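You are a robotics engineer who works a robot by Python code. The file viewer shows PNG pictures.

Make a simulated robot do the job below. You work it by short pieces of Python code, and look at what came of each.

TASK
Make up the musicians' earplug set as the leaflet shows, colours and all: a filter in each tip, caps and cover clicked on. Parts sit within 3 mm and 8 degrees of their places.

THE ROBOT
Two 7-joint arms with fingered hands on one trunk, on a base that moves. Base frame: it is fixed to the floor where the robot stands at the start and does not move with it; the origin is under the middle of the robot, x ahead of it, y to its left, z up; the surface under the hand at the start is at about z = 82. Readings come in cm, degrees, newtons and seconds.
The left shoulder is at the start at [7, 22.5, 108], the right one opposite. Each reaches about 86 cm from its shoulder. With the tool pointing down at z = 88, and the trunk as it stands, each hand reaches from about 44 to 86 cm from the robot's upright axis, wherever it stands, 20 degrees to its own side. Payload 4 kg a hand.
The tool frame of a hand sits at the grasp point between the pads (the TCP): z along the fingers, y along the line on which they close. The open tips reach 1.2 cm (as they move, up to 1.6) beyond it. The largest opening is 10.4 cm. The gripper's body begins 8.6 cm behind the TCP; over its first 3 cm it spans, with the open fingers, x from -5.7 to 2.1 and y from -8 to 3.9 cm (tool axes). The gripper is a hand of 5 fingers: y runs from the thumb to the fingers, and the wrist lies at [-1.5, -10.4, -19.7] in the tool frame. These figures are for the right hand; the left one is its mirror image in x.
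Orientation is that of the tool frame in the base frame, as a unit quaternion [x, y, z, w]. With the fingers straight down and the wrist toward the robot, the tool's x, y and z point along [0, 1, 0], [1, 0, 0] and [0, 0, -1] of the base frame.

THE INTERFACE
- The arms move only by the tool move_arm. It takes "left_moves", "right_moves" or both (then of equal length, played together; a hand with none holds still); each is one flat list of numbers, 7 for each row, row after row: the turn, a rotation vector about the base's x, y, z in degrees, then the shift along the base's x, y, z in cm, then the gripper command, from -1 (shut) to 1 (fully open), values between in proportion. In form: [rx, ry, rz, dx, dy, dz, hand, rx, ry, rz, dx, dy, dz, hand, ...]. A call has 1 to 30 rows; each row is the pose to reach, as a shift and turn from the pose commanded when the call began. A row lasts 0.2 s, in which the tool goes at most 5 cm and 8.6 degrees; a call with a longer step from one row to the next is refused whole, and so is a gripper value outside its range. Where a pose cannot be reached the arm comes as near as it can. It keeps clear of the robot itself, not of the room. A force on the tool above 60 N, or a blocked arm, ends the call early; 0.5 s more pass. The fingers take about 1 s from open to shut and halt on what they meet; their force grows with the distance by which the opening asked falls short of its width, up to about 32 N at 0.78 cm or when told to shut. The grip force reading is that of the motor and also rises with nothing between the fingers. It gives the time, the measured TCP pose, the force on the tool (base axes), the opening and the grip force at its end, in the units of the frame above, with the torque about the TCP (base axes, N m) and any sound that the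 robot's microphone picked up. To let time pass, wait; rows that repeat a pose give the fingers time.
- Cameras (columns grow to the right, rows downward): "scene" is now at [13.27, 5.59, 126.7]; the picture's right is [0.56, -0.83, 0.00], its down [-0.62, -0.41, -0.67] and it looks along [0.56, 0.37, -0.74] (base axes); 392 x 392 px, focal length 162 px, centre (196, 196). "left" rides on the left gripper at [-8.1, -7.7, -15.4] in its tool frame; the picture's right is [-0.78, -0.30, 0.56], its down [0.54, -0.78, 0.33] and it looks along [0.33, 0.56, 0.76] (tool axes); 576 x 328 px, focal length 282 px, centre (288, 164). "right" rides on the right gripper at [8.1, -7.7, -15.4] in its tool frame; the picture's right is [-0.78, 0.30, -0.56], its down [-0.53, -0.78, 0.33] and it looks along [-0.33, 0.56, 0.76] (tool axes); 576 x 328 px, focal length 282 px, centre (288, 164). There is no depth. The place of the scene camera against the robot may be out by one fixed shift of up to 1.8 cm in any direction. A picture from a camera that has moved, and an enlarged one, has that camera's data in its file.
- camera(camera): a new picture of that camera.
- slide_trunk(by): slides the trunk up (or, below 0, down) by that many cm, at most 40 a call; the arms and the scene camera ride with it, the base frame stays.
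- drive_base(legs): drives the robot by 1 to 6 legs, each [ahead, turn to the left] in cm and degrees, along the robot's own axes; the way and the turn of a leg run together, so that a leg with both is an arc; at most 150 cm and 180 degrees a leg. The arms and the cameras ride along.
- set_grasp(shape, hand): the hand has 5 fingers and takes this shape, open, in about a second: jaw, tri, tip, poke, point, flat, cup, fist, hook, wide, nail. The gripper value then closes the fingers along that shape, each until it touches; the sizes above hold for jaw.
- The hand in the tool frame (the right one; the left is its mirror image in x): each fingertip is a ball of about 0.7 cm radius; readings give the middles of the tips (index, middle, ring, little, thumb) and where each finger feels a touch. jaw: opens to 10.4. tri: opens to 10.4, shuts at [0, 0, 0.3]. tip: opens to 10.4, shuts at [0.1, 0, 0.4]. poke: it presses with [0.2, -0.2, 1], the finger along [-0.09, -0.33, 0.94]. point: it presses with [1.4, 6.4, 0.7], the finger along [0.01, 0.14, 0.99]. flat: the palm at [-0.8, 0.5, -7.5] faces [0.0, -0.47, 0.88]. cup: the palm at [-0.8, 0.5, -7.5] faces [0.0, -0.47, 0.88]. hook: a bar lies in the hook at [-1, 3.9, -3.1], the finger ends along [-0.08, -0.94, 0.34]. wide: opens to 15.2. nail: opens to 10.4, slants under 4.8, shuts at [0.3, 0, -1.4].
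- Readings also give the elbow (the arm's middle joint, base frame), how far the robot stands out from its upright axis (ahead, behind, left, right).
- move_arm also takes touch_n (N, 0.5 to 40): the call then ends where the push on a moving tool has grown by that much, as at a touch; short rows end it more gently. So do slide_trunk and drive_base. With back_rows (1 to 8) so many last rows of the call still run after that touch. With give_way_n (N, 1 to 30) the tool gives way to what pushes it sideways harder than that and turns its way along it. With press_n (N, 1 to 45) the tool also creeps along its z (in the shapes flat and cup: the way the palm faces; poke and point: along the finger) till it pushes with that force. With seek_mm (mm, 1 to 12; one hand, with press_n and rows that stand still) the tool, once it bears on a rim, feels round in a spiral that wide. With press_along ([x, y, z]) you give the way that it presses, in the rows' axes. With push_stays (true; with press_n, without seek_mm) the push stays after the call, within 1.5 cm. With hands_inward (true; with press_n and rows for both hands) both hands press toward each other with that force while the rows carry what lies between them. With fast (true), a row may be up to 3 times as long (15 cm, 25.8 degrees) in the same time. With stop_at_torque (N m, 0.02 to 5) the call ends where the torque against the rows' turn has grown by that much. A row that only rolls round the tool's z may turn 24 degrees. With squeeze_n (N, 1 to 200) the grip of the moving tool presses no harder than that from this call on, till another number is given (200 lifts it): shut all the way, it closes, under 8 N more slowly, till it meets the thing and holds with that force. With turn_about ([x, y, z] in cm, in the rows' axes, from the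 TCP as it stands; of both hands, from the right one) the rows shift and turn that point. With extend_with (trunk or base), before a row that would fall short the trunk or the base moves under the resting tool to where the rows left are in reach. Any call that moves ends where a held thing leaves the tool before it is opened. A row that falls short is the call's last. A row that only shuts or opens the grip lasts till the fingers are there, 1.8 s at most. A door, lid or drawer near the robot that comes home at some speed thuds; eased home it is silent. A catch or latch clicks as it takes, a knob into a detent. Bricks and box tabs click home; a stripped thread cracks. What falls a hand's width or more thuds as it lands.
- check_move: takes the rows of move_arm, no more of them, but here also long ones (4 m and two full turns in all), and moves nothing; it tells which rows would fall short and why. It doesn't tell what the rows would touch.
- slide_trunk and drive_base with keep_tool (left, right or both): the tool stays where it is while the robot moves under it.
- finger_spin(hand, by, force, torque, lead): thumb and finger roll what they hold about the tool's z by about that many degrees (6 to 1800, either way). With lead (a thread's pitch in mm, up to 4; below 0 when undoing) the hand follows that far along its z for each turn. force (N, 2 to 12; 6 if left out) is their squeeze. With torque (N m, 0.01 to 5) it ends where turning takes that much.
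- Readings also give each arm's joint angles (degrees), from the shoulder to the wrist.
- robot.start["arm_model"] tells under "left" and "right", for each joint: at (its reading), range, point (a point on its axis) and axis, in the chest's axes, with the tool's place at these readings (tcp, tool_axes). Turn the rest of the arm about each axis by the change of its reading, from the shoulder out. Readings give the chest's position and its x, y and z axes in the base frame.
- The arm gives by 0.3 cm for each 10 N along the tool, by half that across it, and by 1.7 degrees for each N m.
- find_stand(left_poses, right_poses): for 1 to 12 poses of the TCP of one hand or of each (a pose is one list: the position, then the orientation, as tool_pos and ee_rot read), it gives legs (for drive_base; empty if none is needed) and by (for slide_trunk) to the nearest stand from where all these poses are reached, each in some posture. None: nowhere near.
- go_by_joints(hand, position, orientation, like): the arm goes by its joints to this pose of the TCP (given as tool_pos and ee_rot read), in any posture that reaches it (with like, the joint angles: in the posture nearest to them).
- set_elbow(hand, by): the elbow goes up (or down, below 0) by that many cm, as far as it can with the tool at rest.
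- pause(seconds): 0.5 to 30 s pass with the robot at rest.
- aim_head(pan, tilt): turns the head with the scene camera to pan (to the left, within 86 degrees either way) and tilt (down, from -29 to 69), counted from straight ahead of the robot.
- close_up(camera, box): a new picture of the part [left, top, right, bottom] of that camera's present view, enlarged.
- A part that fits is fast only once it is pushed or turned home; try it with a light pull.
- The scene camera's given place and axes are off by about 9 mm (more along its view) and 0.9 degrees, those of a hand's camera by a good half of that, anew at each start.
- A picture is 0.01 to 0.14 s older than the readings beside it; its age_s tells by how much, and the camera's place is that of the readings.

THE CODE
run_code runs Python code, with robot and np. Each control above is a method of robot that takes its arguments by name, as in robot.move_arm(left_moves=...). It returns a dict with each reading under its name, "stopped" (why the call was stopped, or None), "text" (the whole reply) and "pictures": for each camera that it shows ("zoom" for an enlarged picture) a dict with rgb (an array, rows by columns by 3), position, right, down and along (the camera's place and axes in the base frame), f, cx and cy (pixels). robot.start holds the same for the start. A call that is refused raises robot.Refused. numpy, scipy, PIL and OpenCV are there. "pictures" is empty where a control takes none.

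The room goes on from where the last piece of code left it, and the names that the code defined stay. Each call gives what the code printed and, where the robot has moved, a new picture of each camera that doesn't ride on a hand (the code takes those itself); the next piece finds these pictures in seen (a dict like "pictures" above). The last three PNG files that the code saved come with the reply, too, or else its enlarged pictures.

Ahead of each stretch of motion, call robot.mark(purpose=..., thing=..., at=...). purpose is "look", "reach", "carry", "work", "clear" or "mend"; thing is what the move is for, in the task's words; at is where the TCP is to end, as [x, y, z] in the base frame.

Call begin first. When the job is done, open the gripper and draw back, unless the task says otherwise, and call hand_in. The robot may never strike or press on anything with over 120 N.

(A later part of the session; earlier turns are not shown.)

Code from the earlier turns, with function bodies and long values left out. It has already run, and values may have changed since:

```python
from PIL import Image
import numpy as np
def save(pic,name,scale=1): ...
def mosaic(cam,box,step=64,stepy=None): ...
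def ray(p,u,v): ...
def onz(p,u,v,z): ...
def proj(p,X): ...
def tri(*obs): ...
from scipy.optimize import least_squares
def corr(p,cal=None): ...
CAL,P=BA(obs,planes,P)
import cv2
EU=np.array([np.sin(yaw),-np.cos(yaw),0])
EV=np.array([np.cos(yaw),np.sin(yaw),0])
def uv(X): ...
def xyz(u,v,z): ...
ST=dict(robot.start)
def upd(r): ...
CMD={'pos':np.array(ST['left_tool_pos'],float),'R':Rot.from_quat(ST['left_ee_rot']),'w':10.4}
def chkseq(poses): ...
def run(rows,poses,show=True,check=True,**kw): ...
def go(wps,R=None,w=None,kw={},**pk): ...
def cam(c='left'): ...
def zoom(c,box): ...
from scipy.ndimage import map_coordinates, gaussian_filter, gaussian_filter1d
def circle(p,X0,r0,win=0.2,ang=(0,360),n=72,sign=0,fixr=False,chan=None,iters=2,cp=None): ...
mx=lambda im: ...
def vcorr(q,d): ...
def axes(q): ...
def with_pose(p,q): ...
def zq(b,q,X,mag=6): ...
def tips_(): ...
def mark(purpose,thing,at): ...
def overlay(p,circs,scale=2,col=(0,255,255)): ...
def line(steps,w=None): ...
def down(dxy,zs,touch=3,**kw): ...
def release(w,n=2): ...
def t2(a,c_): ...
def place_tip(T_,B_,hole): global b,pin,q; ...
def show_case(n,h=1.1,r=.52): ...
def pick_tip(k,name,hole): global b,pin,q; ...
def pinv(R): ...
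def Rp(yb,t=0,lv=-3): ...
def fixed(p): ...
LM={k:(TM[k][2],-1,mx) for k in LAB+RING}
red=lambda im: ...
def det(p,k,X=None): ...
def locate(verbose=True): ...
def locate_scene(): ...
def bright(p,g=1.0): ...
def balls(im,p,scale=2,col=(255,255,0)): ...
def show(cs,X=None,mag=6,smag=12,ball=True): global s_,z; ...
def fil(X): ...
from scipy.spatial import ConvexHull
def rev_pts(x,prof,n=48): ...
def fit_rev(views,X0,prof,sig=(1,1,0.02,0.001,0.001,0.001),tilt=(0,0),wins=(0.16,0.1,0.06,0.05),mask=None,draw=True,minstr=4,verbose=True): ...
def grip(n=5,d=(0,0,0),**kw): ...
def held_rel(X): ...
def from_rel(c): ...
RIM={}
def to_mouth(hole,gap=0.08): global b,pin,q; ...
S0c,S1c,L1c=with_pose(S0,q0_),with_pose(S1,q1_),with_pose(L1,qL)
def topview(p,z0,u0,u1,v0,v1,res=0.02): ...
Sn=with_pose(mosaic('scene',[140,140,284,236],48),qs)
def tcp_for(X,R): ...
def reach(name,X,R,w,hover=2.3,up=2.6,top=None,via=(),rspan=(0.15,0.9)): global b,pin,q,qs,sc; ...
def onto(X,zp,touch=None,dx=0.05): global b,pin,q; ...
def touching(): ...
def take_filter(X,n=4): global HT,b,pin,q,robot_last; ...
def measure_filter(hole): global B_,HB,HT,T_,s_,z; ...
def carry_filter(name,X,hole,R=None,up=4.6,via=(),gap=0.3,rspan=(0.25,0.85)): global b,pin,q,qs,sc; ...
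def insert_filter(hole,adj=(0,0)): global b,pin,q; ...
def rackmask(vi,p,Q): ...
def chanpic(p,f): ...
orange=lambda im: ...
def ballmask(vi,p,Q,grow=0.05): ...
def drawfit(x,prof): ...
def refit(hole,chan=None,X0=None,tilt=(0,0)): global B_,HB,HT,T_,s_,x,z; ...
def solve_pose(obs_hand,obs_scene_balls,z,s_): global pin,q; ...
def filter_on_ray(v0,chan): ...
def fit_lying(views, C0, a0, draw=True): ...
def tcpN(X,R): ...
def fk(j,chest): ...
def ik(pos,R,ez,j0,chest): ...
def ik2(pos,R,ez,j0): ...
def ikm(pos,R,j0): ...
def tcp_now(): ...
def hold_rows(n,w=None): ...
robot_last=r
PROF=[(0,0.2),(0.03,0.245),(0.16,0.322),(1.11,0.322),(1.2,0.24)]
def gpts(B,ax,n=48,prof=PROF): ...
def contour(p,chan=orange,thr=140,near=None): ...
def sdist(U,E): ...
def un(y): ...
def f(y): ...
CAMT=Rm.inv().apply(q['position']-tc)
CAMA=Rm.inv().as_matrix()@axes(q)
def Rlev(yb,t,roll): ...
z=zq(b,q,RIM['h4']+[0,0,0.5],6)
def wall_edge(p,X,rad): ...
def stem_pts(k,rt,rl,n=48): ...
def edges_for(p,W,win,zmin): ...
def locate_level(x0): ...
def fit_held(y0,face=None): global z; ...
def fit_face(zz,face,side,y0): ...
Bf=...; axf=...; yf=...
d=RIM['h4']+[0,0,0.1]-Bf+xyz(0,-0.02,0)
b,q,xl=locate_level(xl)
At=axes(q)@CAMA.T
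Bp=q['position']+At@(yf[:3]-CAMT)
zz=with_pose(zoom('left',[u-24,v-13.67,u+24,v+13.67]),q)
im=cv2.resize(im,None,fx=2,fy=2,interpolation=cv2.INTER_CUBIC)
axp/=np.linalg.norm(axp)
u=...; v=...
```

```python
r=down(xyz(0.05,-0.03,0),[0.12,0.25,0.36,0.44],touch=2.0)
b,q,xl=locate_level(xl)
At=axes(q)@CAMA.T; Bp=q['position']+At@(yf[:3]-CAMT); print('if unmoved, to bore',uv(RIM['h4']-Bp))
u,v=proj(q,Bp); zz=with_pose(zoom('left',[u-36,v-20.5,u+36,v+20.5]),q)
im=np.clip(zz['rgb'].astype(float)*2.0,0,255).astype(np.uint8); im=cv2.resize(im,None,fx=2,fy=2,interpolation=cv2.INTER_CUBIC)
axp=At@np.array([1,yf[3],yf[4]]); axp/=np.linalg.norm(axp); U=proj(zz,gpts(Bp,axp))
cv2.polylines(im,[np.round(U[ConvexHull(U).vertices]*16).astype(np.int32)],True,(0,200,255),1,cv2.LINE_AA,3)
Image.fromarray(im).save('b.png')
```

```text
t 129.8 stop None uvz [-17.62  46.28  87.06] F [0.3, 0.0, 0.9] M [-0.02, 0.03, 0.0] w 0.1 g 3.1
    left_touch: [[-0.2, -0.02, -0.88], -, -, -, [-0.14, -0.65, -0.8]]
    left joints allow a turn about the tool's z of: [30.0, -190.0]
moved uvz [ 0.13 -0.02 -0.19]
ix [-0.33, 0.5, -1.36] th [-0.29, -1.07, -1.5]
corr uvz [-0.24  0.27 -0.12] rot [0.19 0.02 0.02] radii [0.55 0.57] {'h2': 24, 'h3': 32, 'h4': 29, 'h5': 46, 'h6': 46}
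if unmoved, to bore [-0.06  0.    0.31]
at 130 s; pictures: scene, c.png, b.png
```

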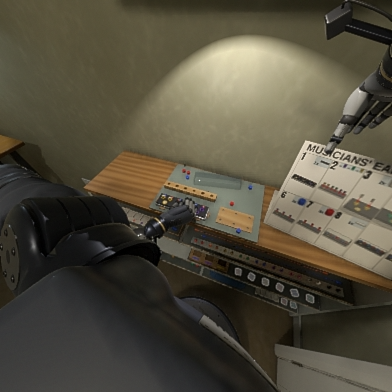

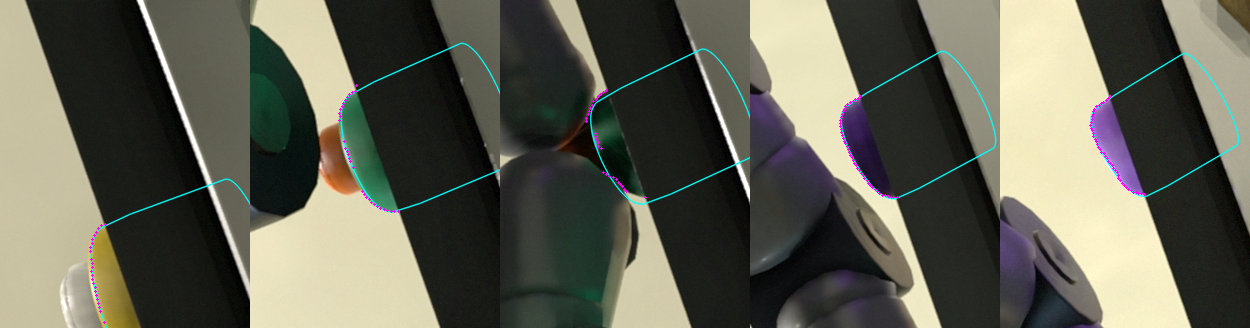

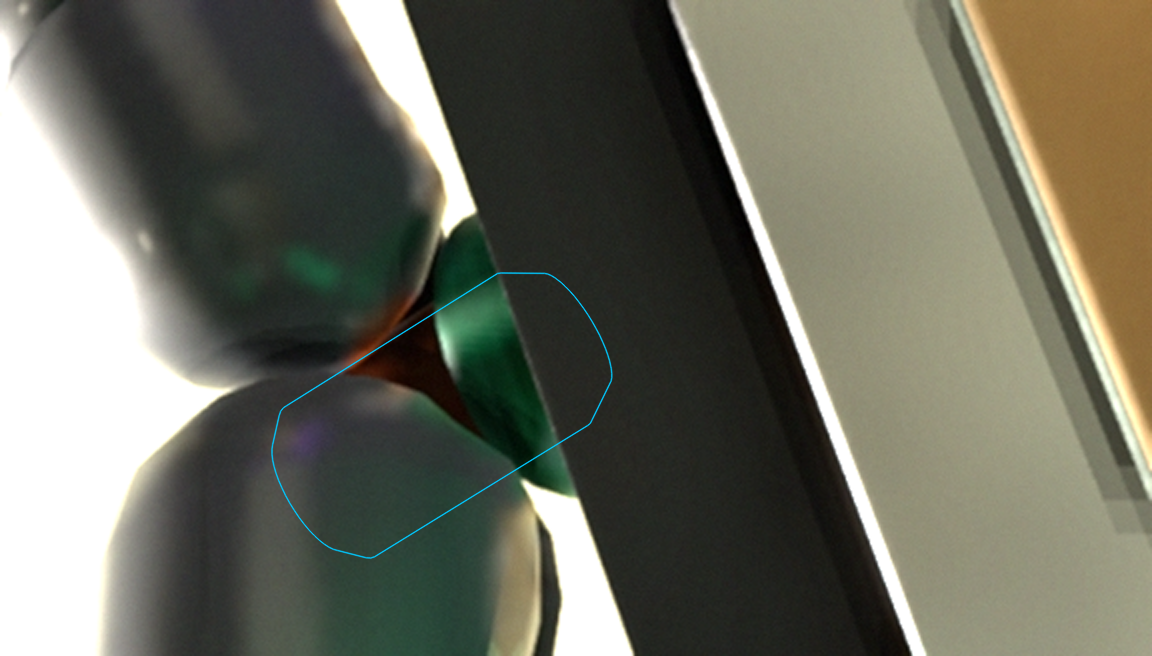

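```python
mark('clear','second orange filter',CMD['pos']+[0,0,3]); release(1.2)
b=cam(); q=vcorr(corr(b),xl)
u,v=proj(q,RIM['h4']); zz=with_pose(zoom('left',[u-48,v-27,u+48,v+27]),q)
im=np.clip(zz['rgb'].astype(float)*1.6,0,255).astype(np.uint8); Image.fromarray(cv2.resize(im,None,fx=2,fy=2,interpolation=cv2.INTER_CUBIC)).save('b.png')
```

```text
t 131.2 stop None uvz [-17.63  46.28  87.02] F [0.8, 0.6, -0.3] M [0.01, -0.02, 0.01] w 1.28 g 0.1
    left_mean force: [0.06, -0.02, 0.11]
    right_mean force: [0.02, 0.12, 0.12]
    left joints allow a turn about the tool's z of: [30.0, -190.0]
ix [-0.31, 1.3, -1.38] th [-0.15, -1.38, -1.5]
at 131 s; pictures: scene, b.png
```

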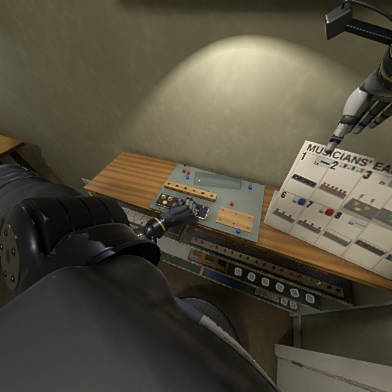

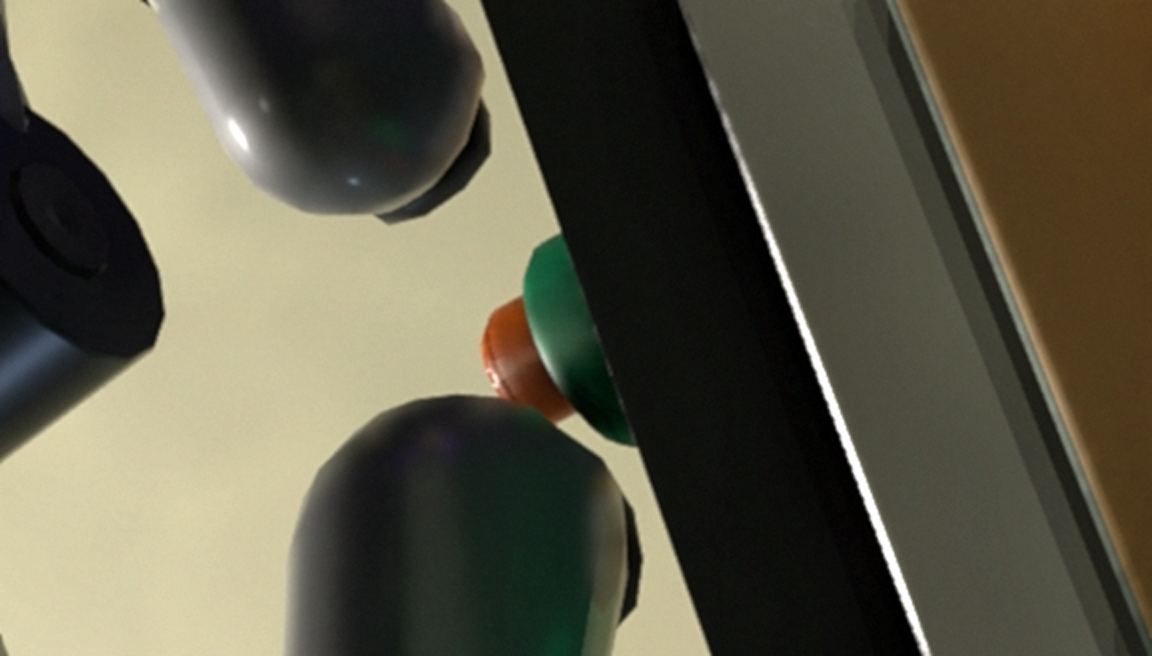

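```python
RK=Rp(-92,42); c=CMD['pos'].copy()
tK=np.array([*P['fKfar'][:2],83.92])-pinv(RK)+xyz(0.08,-0.12,0.03)
mark('reach','black filter',tK)
r=go([c+xyz(0,-0.3,2.6),c+xyz(-2,2,6),tK+xyz(0,-6,7.5)],R=RK,step=3,smooth=1.2,rspan=(0.12,0.8)); print(r['left_joint angles'],uv(r['left_elbow']))
r=upd(robot.set_grasp(shape='tip',hand='left')); CMD['w']=10.4
b,q,pin=locate(); sc,qs=locate_scene(); VK=with_pose(mosaic('left',[216,82,504,328],144,82),q); VK['cam']='left'; save(VK,'a.png')
show_case(6,1.55,0.25)
```

```text
t 134.4 stop None uvz [-27.96  61.44  91.65] F [0.5, -0.6, 0.1] M [0.03, -0.03, -0.01] w 1.28 g 0.1
    left joints allow a turn about the tool's z of: [60.0, -210.0]
[-32.8, 134.8, -36.6, 104.6, -106.7, -48.9, 154.9] [-35.9   36.49 134.61]
marks ['r1', 'r2', 'r3'] rms px 0.18 corr [-0.09  0.05 -0.11  0.03  0.03 -0.03] pinch uvz [-28.04  61.75  91.39]
scene marks 15 [-0.   -0.01  0.01 -0.02 -0.03  0.02]
at 136 s; pictures: scene, a.png, c.png
```

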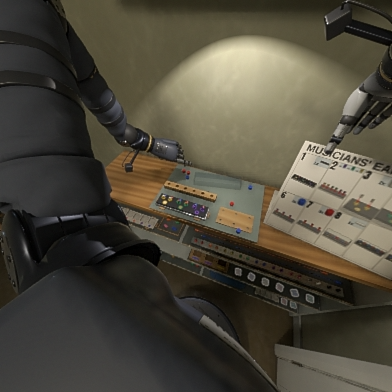

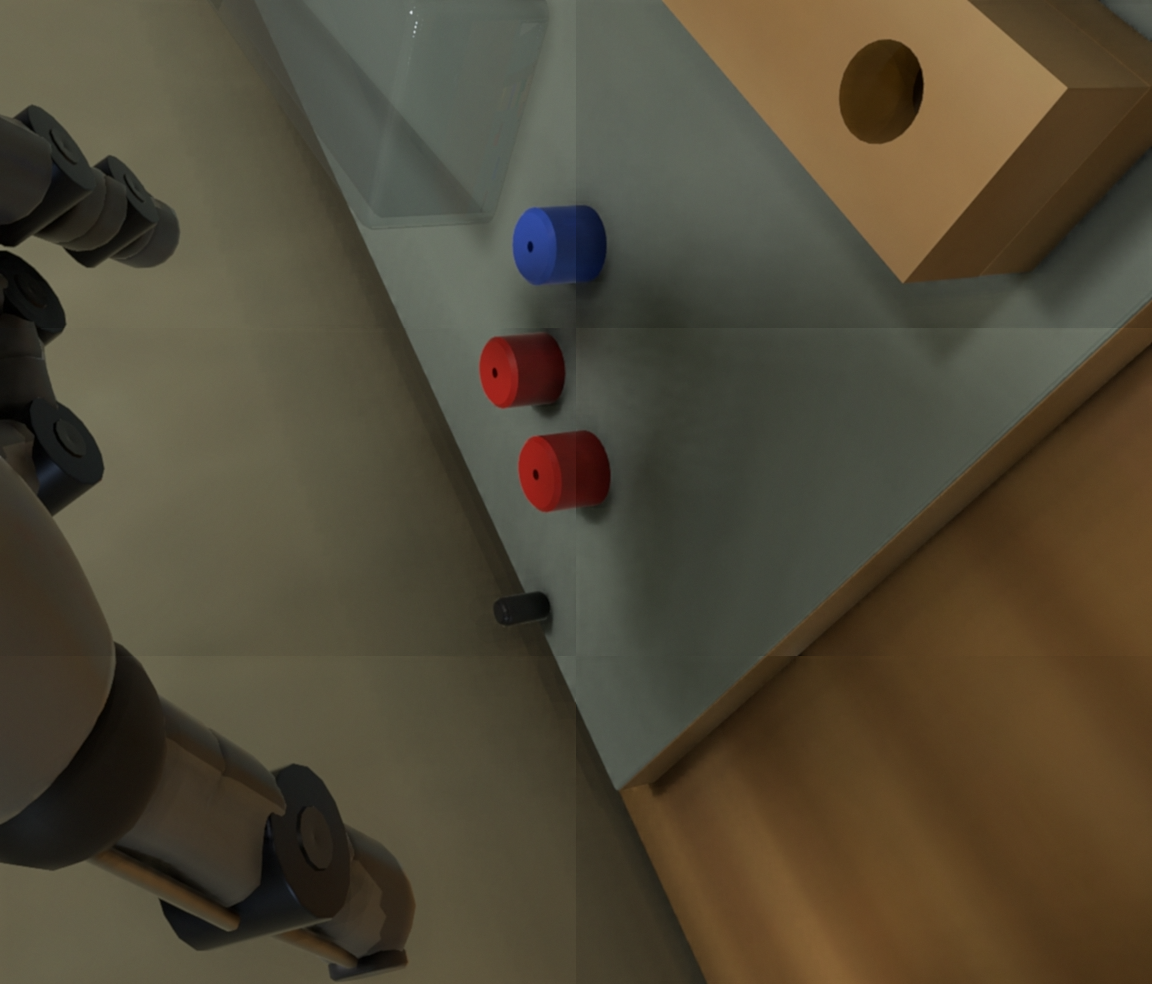

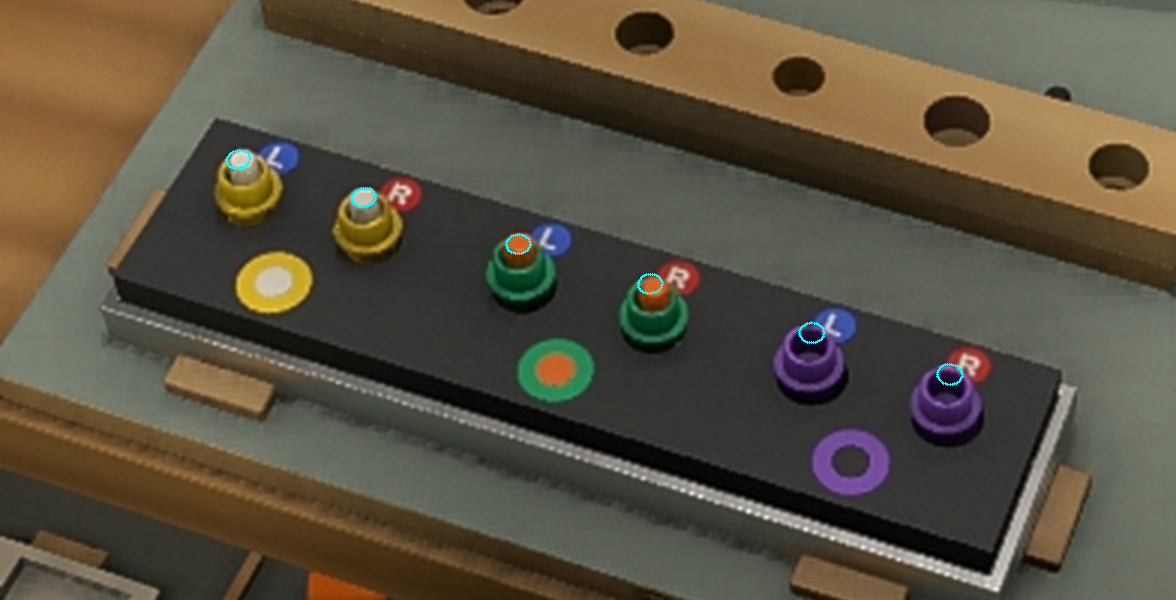

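```python
chest=np.array(ST['chest position']); print(chest)
j=np.array(ST['left_joint angles'],float); out=[]
for ez in np.arange(132,98,-3.):
    j,e,el=ik2(CMD['pos'],CMD['R'],ez,j); print(round(el[2]),j.round(0),round(e,2),uv(el).round(0))
for yb in (-92,-75):
    R2=Rp(yb,42)
    print(yb,chkseq([(tK+xyz(0,-0.4,2.2),RK),(tK,RK),(tK+xyz(0,-3,6),RK),(tK+xyz(6,-12,6),R2),(RIM['h5']+[0,0,3],R2),(RIM['h5']+[0,0,0.9],R2),(RIM['h5']+[0,0,4],R2),(xyz(-12,52,89),Rp(-89,15)),(xyz(-12,55.5,88),Rp(-89,-12)),(xyz(-12,55.5,84.3),Rp(-89,-12))]).strip())
```

```text
[ -0.05   0.06 116.52]
132 [ -20.  123.  -34.  104. -125.  -35.  165.] 0.0 [-42.  32. 132.]
130 [ -13.  118.  -35.  104. -136.  -30.  172.] 0.21 [-44.  30. 130.]
129 [ -10.  115.  -37.  105. -138.  -28.  172.] 0.64 [-45.  29. 129.]
128 [  -6.  113.  -38.  105. -140.  -27.  172.] 1.08 [-46.  29. 128.]
127 [  -2.  111.  -41.  106. -142.  -25.  172.] 1.52 [-47.  28. 127.]
126 [   3.  109.  -44.  106. -144.  -23.  172.] 1.96 [-47.  27. 126.]
125 [   8.  107.  -48.  107. -146.  -22.  172.] 2.4 [-48.  27. 125.]
124 [  15.  105.  -53.  107. -148.  -20.  172.] 2.85 [-49.  26. 124.]
123 [  23.  104.  -60.  108. -150.  -19.  172.] 3.3 [-49.  25. 123.]
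122 [  32.  103.  -68.  108. -151.  -17.  172.] 3.74 [-49.  25. 122.]
120 [  42.  102.  -77.  109. -153.  -16.  172.] 4.18 [-50.  24. 120.]
119 [  53.  101.  -87.  109. -155.  -15.  172.] 4.62 [-50.  24. 119.]
-92 left hand would fall short: row 7 (row 7: joint 4 at its end (1 is at the shoulder); short by 0.6 cm and 0.0 degrees; another posture of the arm reaches the last pose; with extend_with the robot looks for a place from which the rows are in reach)
-75 left hand would fall short: row 5, 6, 7, 8 (row 5: joint 4 at its end (1 is at the shoulder); short by 4.3 cm and 0.0 degrees; another posture of the arm reaches the last pose; with extend_with the robot looks for a place from which the rows are in reach)
at 136 s; pictures: scene
```

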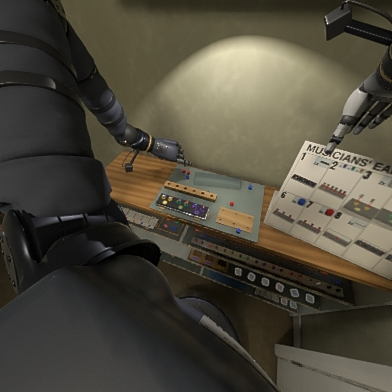

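```python
FIL=[(0,0.24),(0.09,0.322),(1.07,0.322),(1.21,0.23)]
s_=zq(sc,qs,P['capRfar'],8); z=zq(b,q,P['fKfar'],6)
for k,uvk in (('capBfar',(530,246)),('capRfar',(495,373)),('capRnear',(536,474))):
    ob=[]
    for p_ in [zq(b,q,P[k],6),s_,Sn]+([L1c,S1c] if k!='capRnear' else []):
        X0=onz(VK,*uvk,84.3) if p_['cam']=='left' and p_ is not L1c else P[k]
        X,r_,e,f_=circle(p_,X0,0.12,win=0.11,sign=1,chan=mx,iters=3,cp=p_); ob.append((p_,*proj(p_,X)))
    X,e=tri(*ob); print(k,uv(X),e,r_); P[k]=X; LM[k]=(0.12,1,mx)
Tf,_,_=fit_rev([z,zq(sc,qs,P['fKfar'],12),L1c,S1c],[*P['fKfar'][:2],84.2],FIL,sig=(.3,.3,.3,.001,.001,.001))
```

```text
capBfar [-23.55  60.85  84.31] [0.02, 0.02, 0.01, 0.02, 0.02] 0.10117824934754385
capRfar [-24.3   63.89  84.31] [0.02, 0.0, 0.03, 0.02, 0.02] 0.10331995388126472
capRnear [-26.73  64.19  84.33] [0.02, 0.02, 0.01] 0.0976308066789723
top [-27.85  67.96  84.27] bottom [-27.85  67.97  83.06] tilt deg [ 0. -0.] dr -0.001 inliers 249 of 280
at 136 s; pictures: a.png, b.png
```

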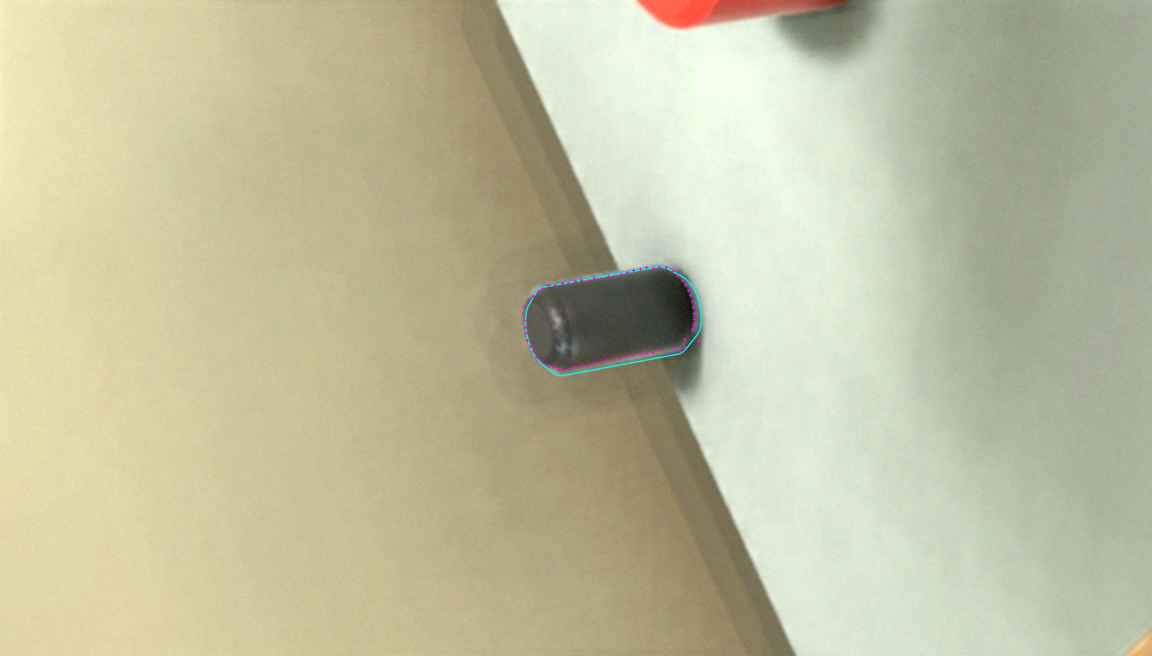

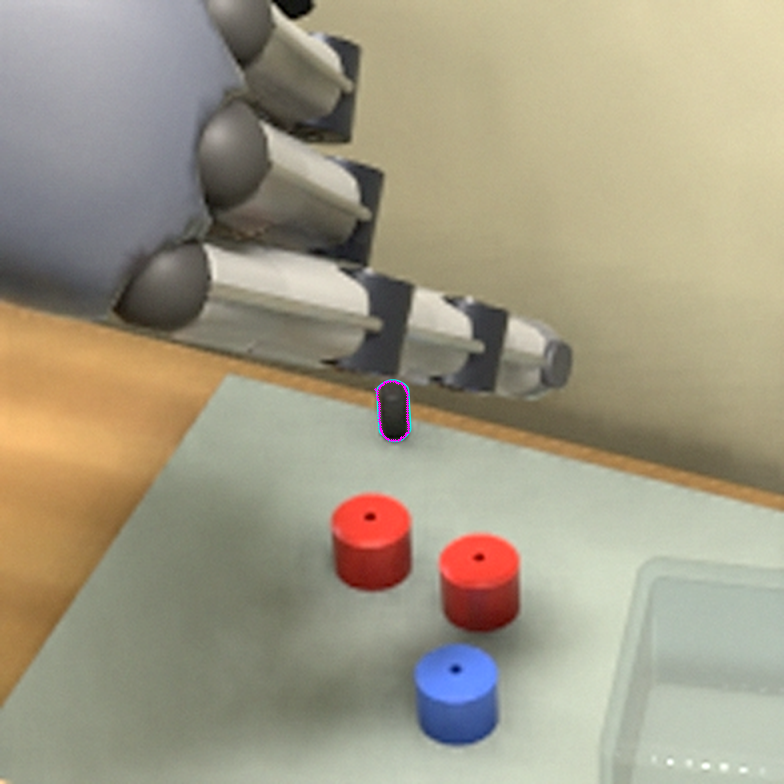

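```python
P['fKfar']=np.array([*Tf[:2],84.24])
for k in ('capBfar','capRfar','capRnear'): LM[k]=(0.1,1,mx)
def det(p,k,X=None):
    r0,sg,ch=LM[k]; X0=np.array(P[k] if X is None else X,float)
    if r0<0.2:   # a cap's little hole: start from the darkest spot near it
        q_=corr(p); t=np.arange(-0.45,0.451,0.02); G=X0+t[None,:,None]*EU+t[:,None,None]*EV; U=(proj(q_,G)-0.5).astype(np.float32)
        g=cv2.remap(mx(p['rgb']).astype(np.float32),U[...,0],U[...,1],cv2.INTER_LINEAR); g=gaussian_filter(g,3)-gaussian_filter(g,7); i,j=np.unravel_index(g.argmin(),g.shape)
        X,r_,e,f_=circle(p,G[i,j],r0,win=0.09,sign=sg,chan=ch,iters=3)
    else: X,r_,e,f_=circle(p,X0,r0,win=0.35,sign=sg,chan=ch,iters=3)
    if f_<0.62 or abs(r_-r0)>0.03 or np.linalg.norm(X-P[k])>0.6: return None
    return proj(corr(p),X)
tg=np.array([*P['fKfar'][:2],83.93])+xyz(0,-0.25,1.9); c=CMD['pos'].copy(); t=c+tg-pin
r=go([t+xyz(0,-1.2,2.2),t],w=1.3,step=1.6,wspan=(0,0.75)); tips_(); print(r['left_joint angles'])
b,q,pin=locate(); sc,qs=locate_scene()
show(fil(P['fKfar']),pin-[0,0,1]); save(b,'c.png',2)
```

```text
t 137.6 stop None uvz [-27.58  67.27  86.18] F [-0.1, 0.2, -0.1] M [0.03, 0.0, 0.0] w 1.62 g 2.2
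    left joints allow a turn about the tool's z of: [70.0, -120.0]
ix [-0.08, 1.12, 0.36] th [0.08, -1.56, 0.25]
[-51.4, 130.2, -20.6, 88.5, -107.4, -47.9, 159.4]
marks ['capBfar', 'capRfar', 'capRnear'] rms px 0.52 corr [ 0.    0.13 -0.07  0.04  0.01  0.03] pinch uvz [-27.78  67.74  85.77]
scene marks 15 [-0.   -0.01  0.01 -0.02 -0.03  0.02]
at 138 s; pictures: scene, a.png, b.png, c.png
```

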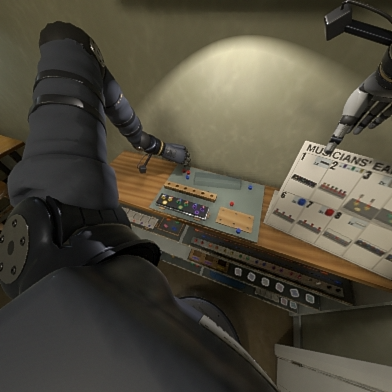

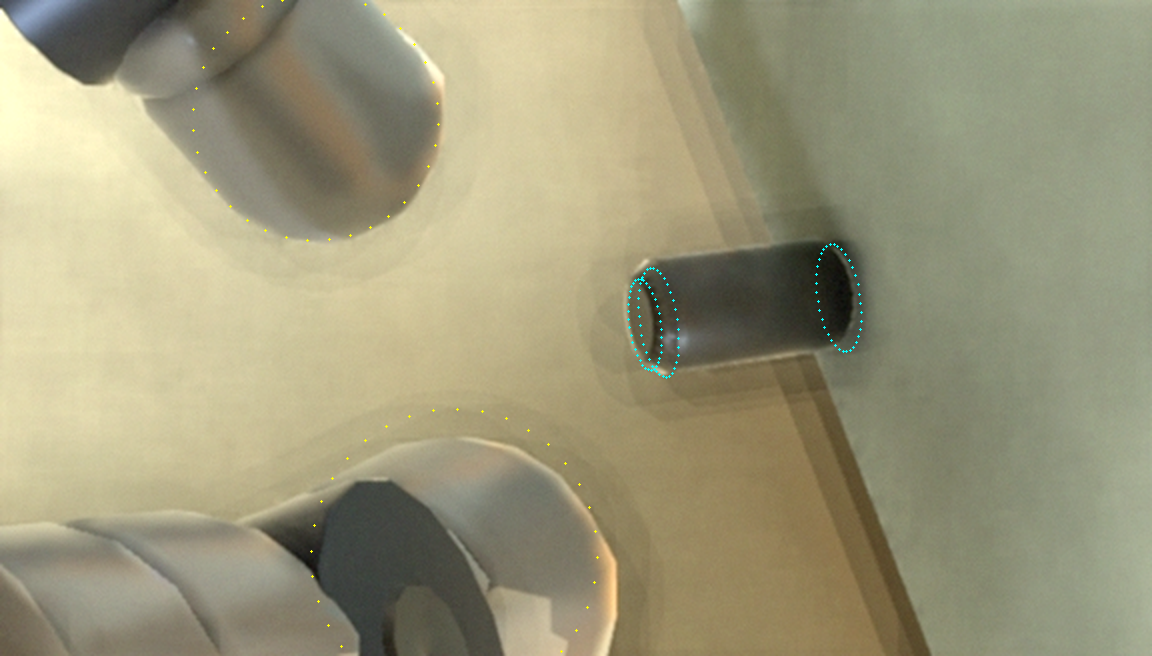

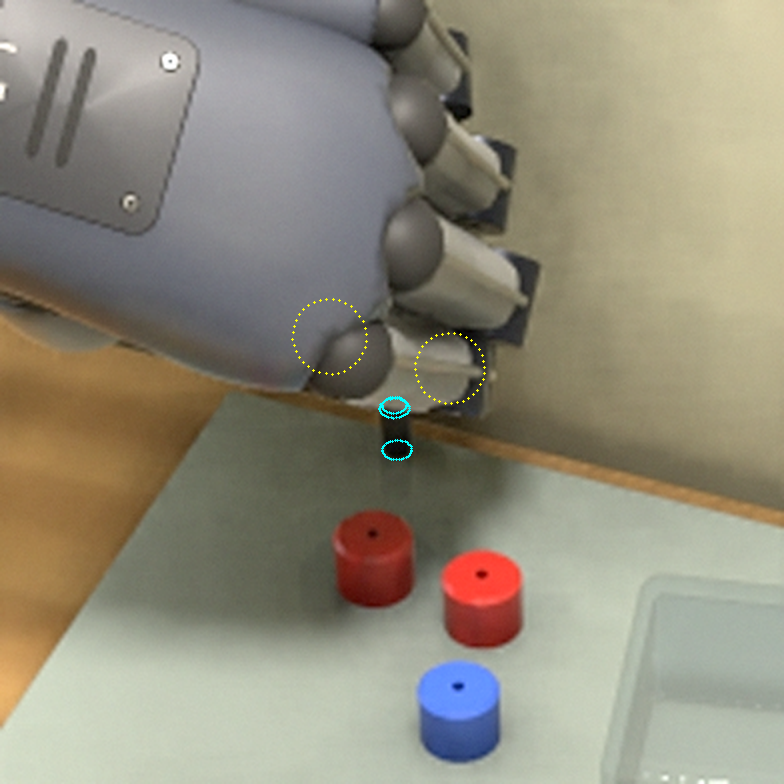

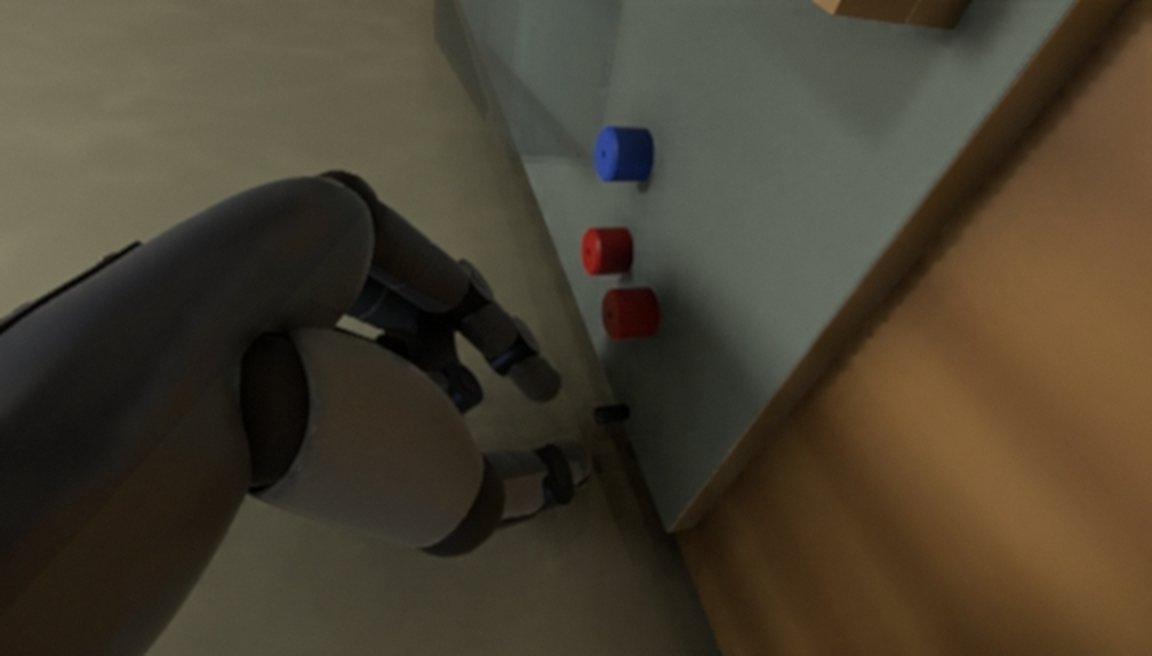

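```python
P['fKfar']=P['fKfar']+0.02*EU
e=onto(P['fKfar'],83.95,touch=2.5,dx=0.06); tips_(); print(uv(e)); show(fil(P['fKfar']),pin)
```

```text
t 138.9 stop None uvz [-27.68  67.61  84.18] F [-0.8, 0.6, 1.4] M [0.0, 0.02, 0.01] w 1.3 g 0.1
    left_touch: [-, -, -, -, [-0.3, -1.83, 1.19]]
    left joints allow a turn about the tool's z of: [70.0, -80.0]
marks ['capBfar', 'capRfar', 'capRnear'] rms px 0.58 corr [-0.06  0.13 -0.11  0.05  0.02  0.02] pinch uvz [-27.81  68.06  83.92]
left to go, tool axes [-0.01 -0.01 -0.06]
ix [0.06, 1.27, 0.37] th [-0.03, -1.52, 0.27]
[-0.02 -0.05  0.03]
at 139 s; pictures: scene, a.png, b.png
```

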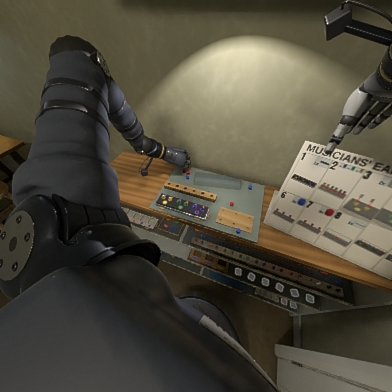

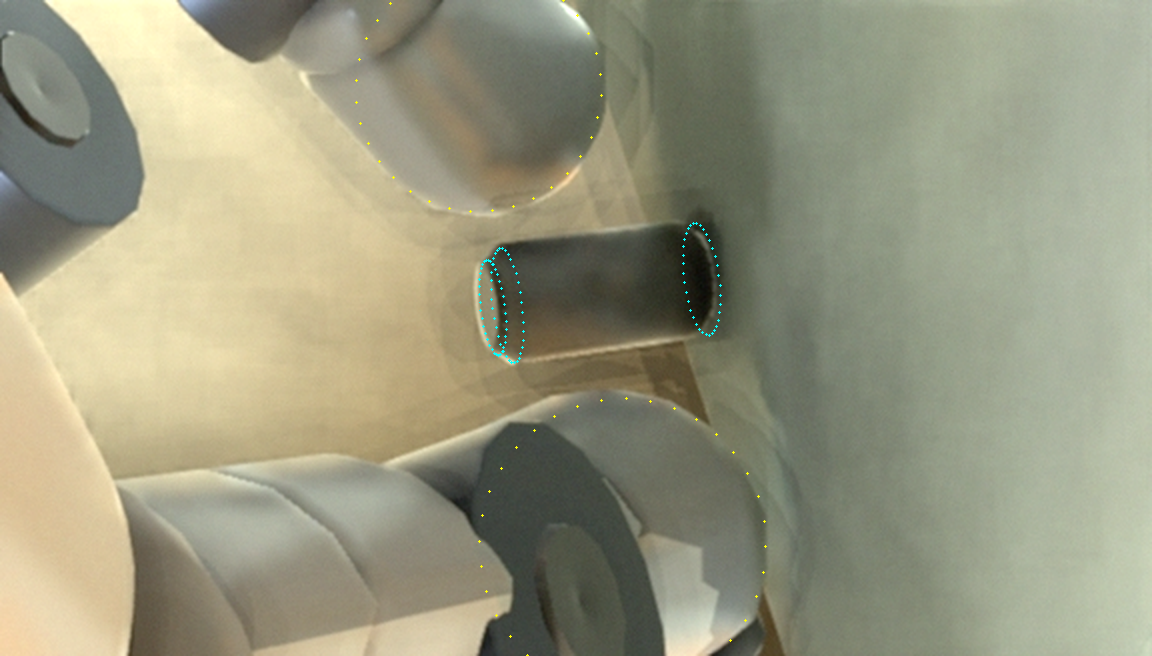

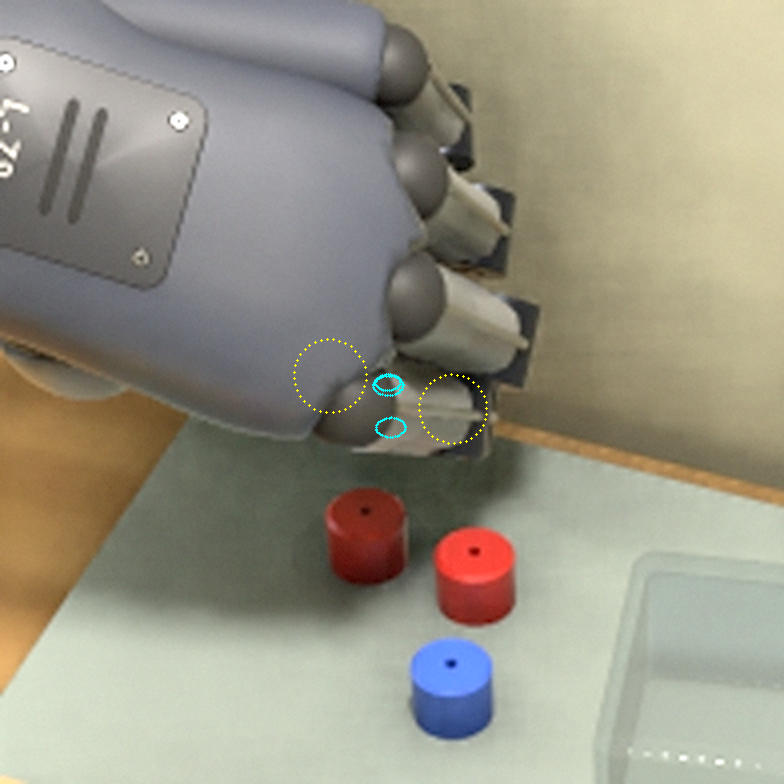

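```python
def offcentre():
    l=[x for x in robot_last['text'].split('\n') if x.startswith('left_touch')][0]
    import re; g=[np.array(eval(s)) for s in re.findall(r'\[[^\[\]]*\]',l)]; f=np.array(robot_last['left_fingertips'])
    d=(g[0]+g[-1])/2-(f[0]+f[4])/2; w=CMD['R'].apply(d); print('touch minus tips, tool',d,'uvz',uv(w)); return w
robot_last=grip(2.8,xyz(-0.01,-0.04,0.02)); offcentre()
b,q,pin=locate(); show(fil(P['fKfar']),pin)
```

```text
t 140.1 stop None uvz [-27.76  67.58  84.26] F [-0.4, 0.2, 0.0] M [-0.01, 0.01, 0.0] w 0.0 g 3.5
    left_touch: [[-0.04, 0.24, 0.51], -, -, -, [0.07, -0.25, 0.46]]
    left joints allow a turn about the tool's z of: [70.0, -80.0]
ix [-0.07, 0.63, 0.49] th [0.14, -0.74, 0.3]
touch minus tips, tool [-0.02  0.05  0.09] uvz [ 0.06  0.04 -0.08]
marks ['capRnear'] rms px 0.09 corr [-0.01  0.08 -0.14  0.01  0.02  0.01] pinch uvz [-27.86  67.94  84.01]
at 140 s; pictures: scene, a.png, b.png
```

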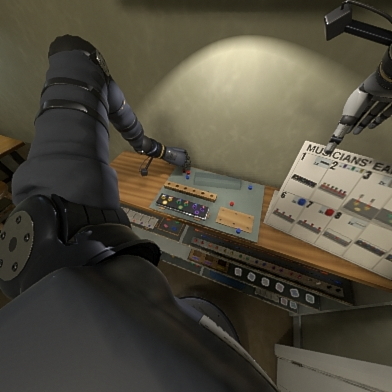

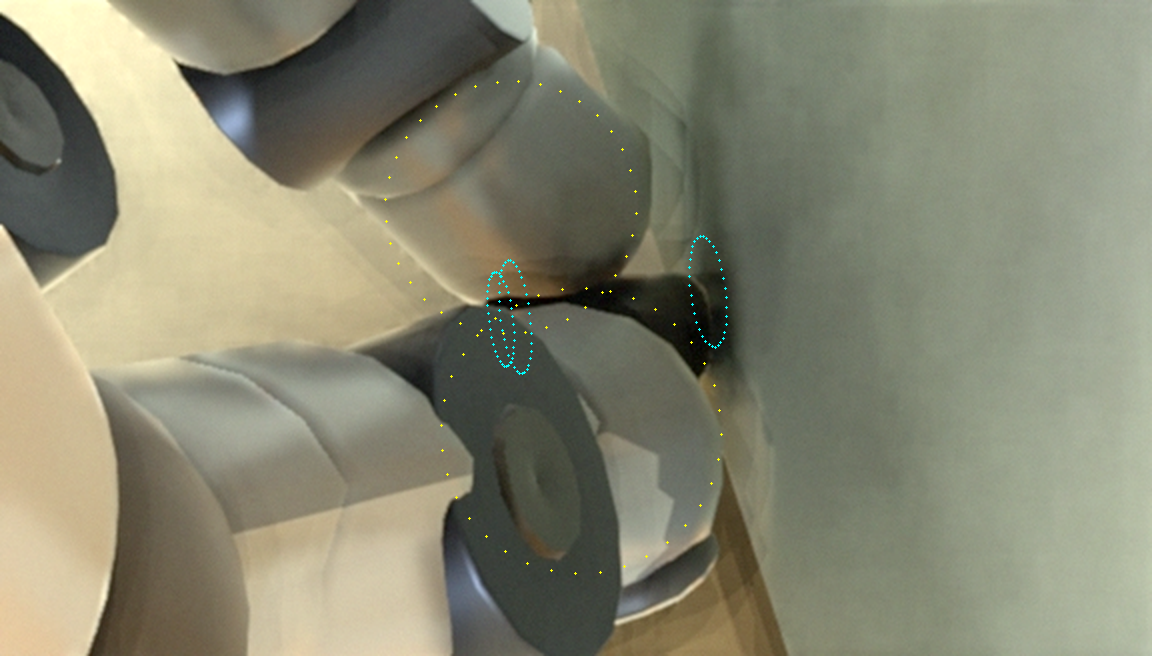

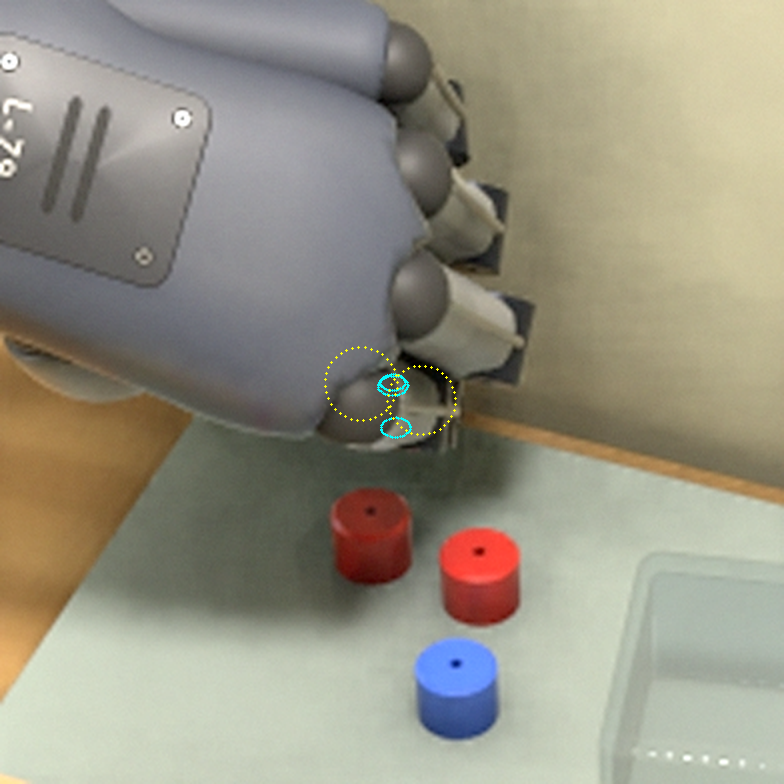

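```python
zz=zq(b,q,pin-[0,0,0.4],12); im=(255*(zz['rgb']/255.)**0.45*1.5).clip(0,255).astype(np.uint8); o=dict(zz,rgb=im)
Image.fromarray(balls(overlay(o,fil(P['fKfar'])),o)).save('a.png')
r=robot.check_move(left_moves=[0,0,0,0,0,0,-1]); print([uv(p_) for p_ in np.array(r['left fingertips at the last pose, as now bent (base frame)'])[[0,4]]])
rr=cam('right'); print(proj(corr(rr),pin))
```

```text
[array([-26.99,  67.75,  83.9 ]), array([-28.44,  67.9 ,  84.1 ])]
[-282.98   75.17]
at 140 s; pictures: scene, a.png
```

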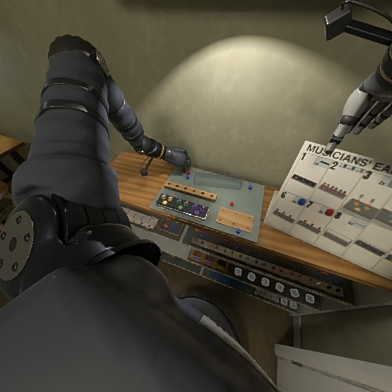

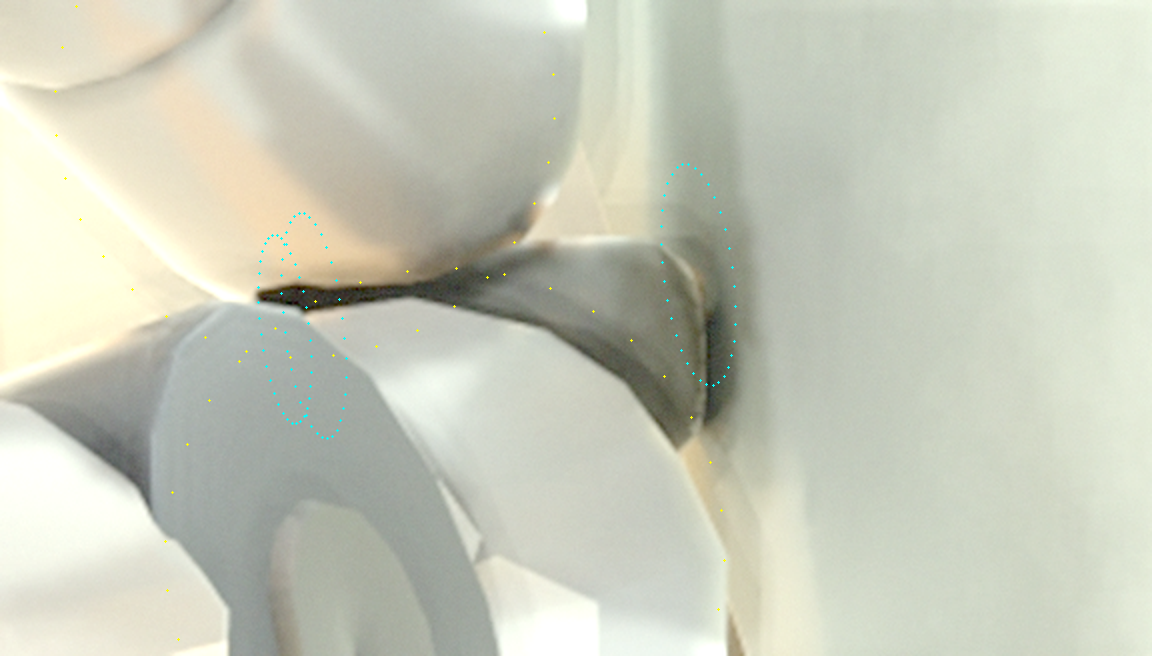

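```python
mark('mend','black filter',CMD['pos'])
release(1.25)
b,q,pin=locate(); show(fil(P['fKfar']),pin)
```

```text
t 141.4 stop None uvz [-27.74  67.6   84.24] F [-0.1, 0.6, 0.4] M [-0.01, 0.02, 0.0] w 1.32 g 0.0
    left_mean force: [-0.2, -0.02, 0.42]
    right_mean force: [0.01, 0.12, 0.11]
    left joints allow a turn about the tool's z of: [70.0, -80.0]
ix [-0.15, 1.47, 0.38] th [-0.04, -1.54, 0.33]
marks ['capRnear'] rms px 0.09 corr [-0.01  0.08 -0.13  0.01  0.02  0.01] pinch uvz [-27.84  67.95  84.  ]
at 141 s; pictures: scene, a.png, b.png
```

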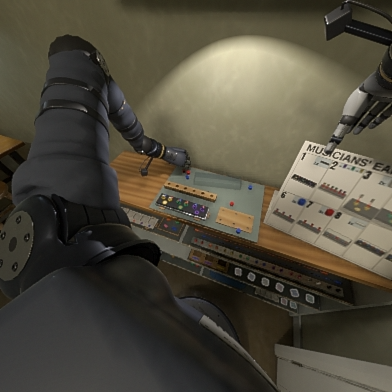

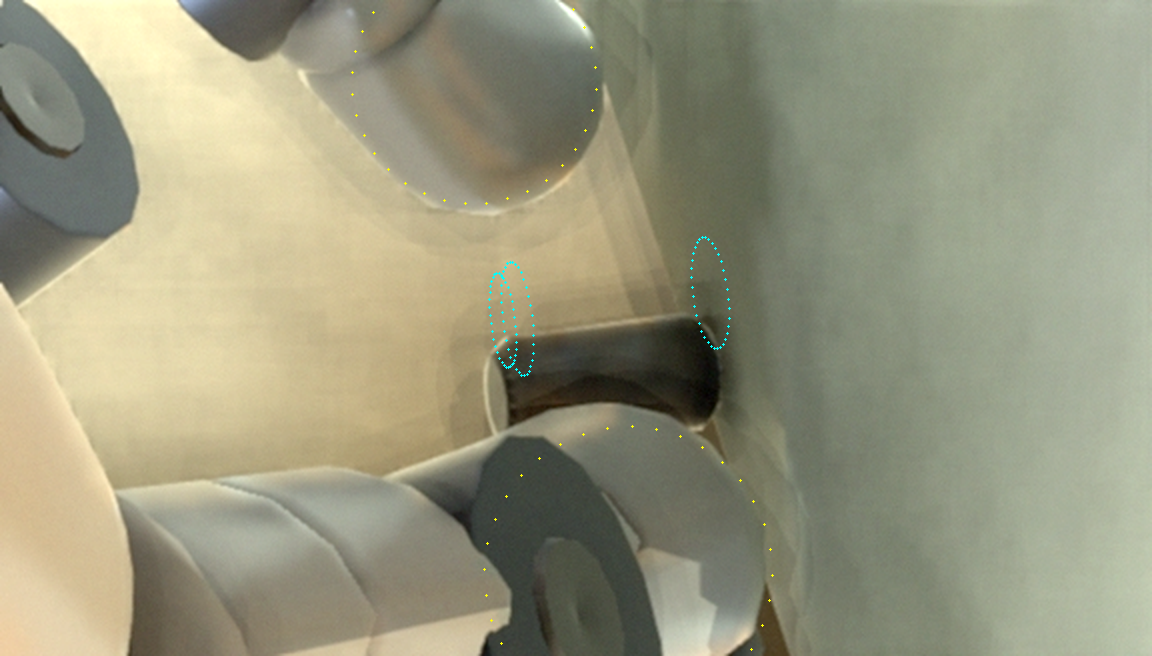

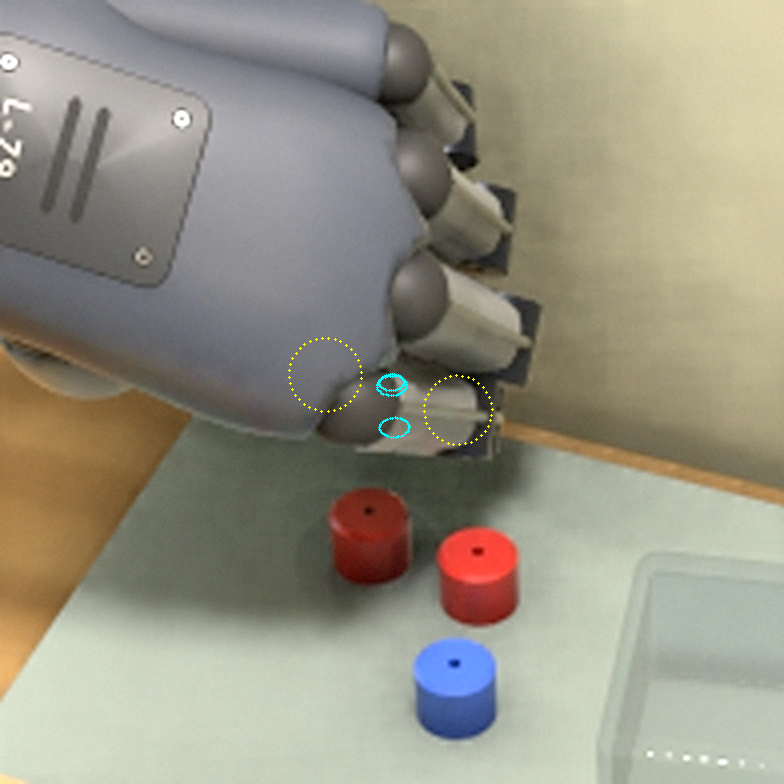

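```python
Zlow=zq(b,q,P['fKfar']-[0,0,0.6],6); Clow={k:zq(b,q,P[k]-[0,0,0.5],6) for k in ('capBfar','capRfar','capRnear')}; qlow=dict(q)
mark('look','black filter',CMD['pos']+[0,0,2.1])
run(*line([[0,0,0.5],[0,0,1.3],xyz(-0.1,0,1.9),xyz(-0.15,0,2.1)]))
b,q,pin=locate(); sc,qs=locate_scene()
z=zq(b,q,P['fKfar']-[0,0,0.6],6); s_=zq(sc,qs,P['fKfar']-[0,0,0.6],12)
lin=lambda im:np.exp(im.mean(2)/60.)*8
Tf,_,_=fit_rev([chanpic(z,lambda im:im.mean(2)+60),chanpic(s_,lambda im:im.mean(2)+60)],xyz(-28.13,68.3,84.24),FIL,sig=(.3,.3,.3,.001,.001,.02),wins=(0.25,0.15,0.08,0.05),minstr=3)
```

```text
t 142.6 stop None uvz [-27.83  67.52  86.46] F [0.6, -0.3, 1.0] M [0.0, 0.03, 0.0] w 1.31 g 0.0
    left joints allow a turn about the tool's z of: [70.0, -130.0]
marks [] rms px 0.00 corr [0. 0. 0. 0. 0. 0.] pinch uvz [-27.77  67.96  86.32]
scene marks 17 [-0.   -0.01  0.01 -0.02 -0.02  0.02]
top [-28.    68.09  84.57] bottom [-28.    68.09  83.36] tilt deg [ 0. -0.] dr -0.021 inliers 111 of 138
at 143 s; pictures: scene, a.png, b.png
```

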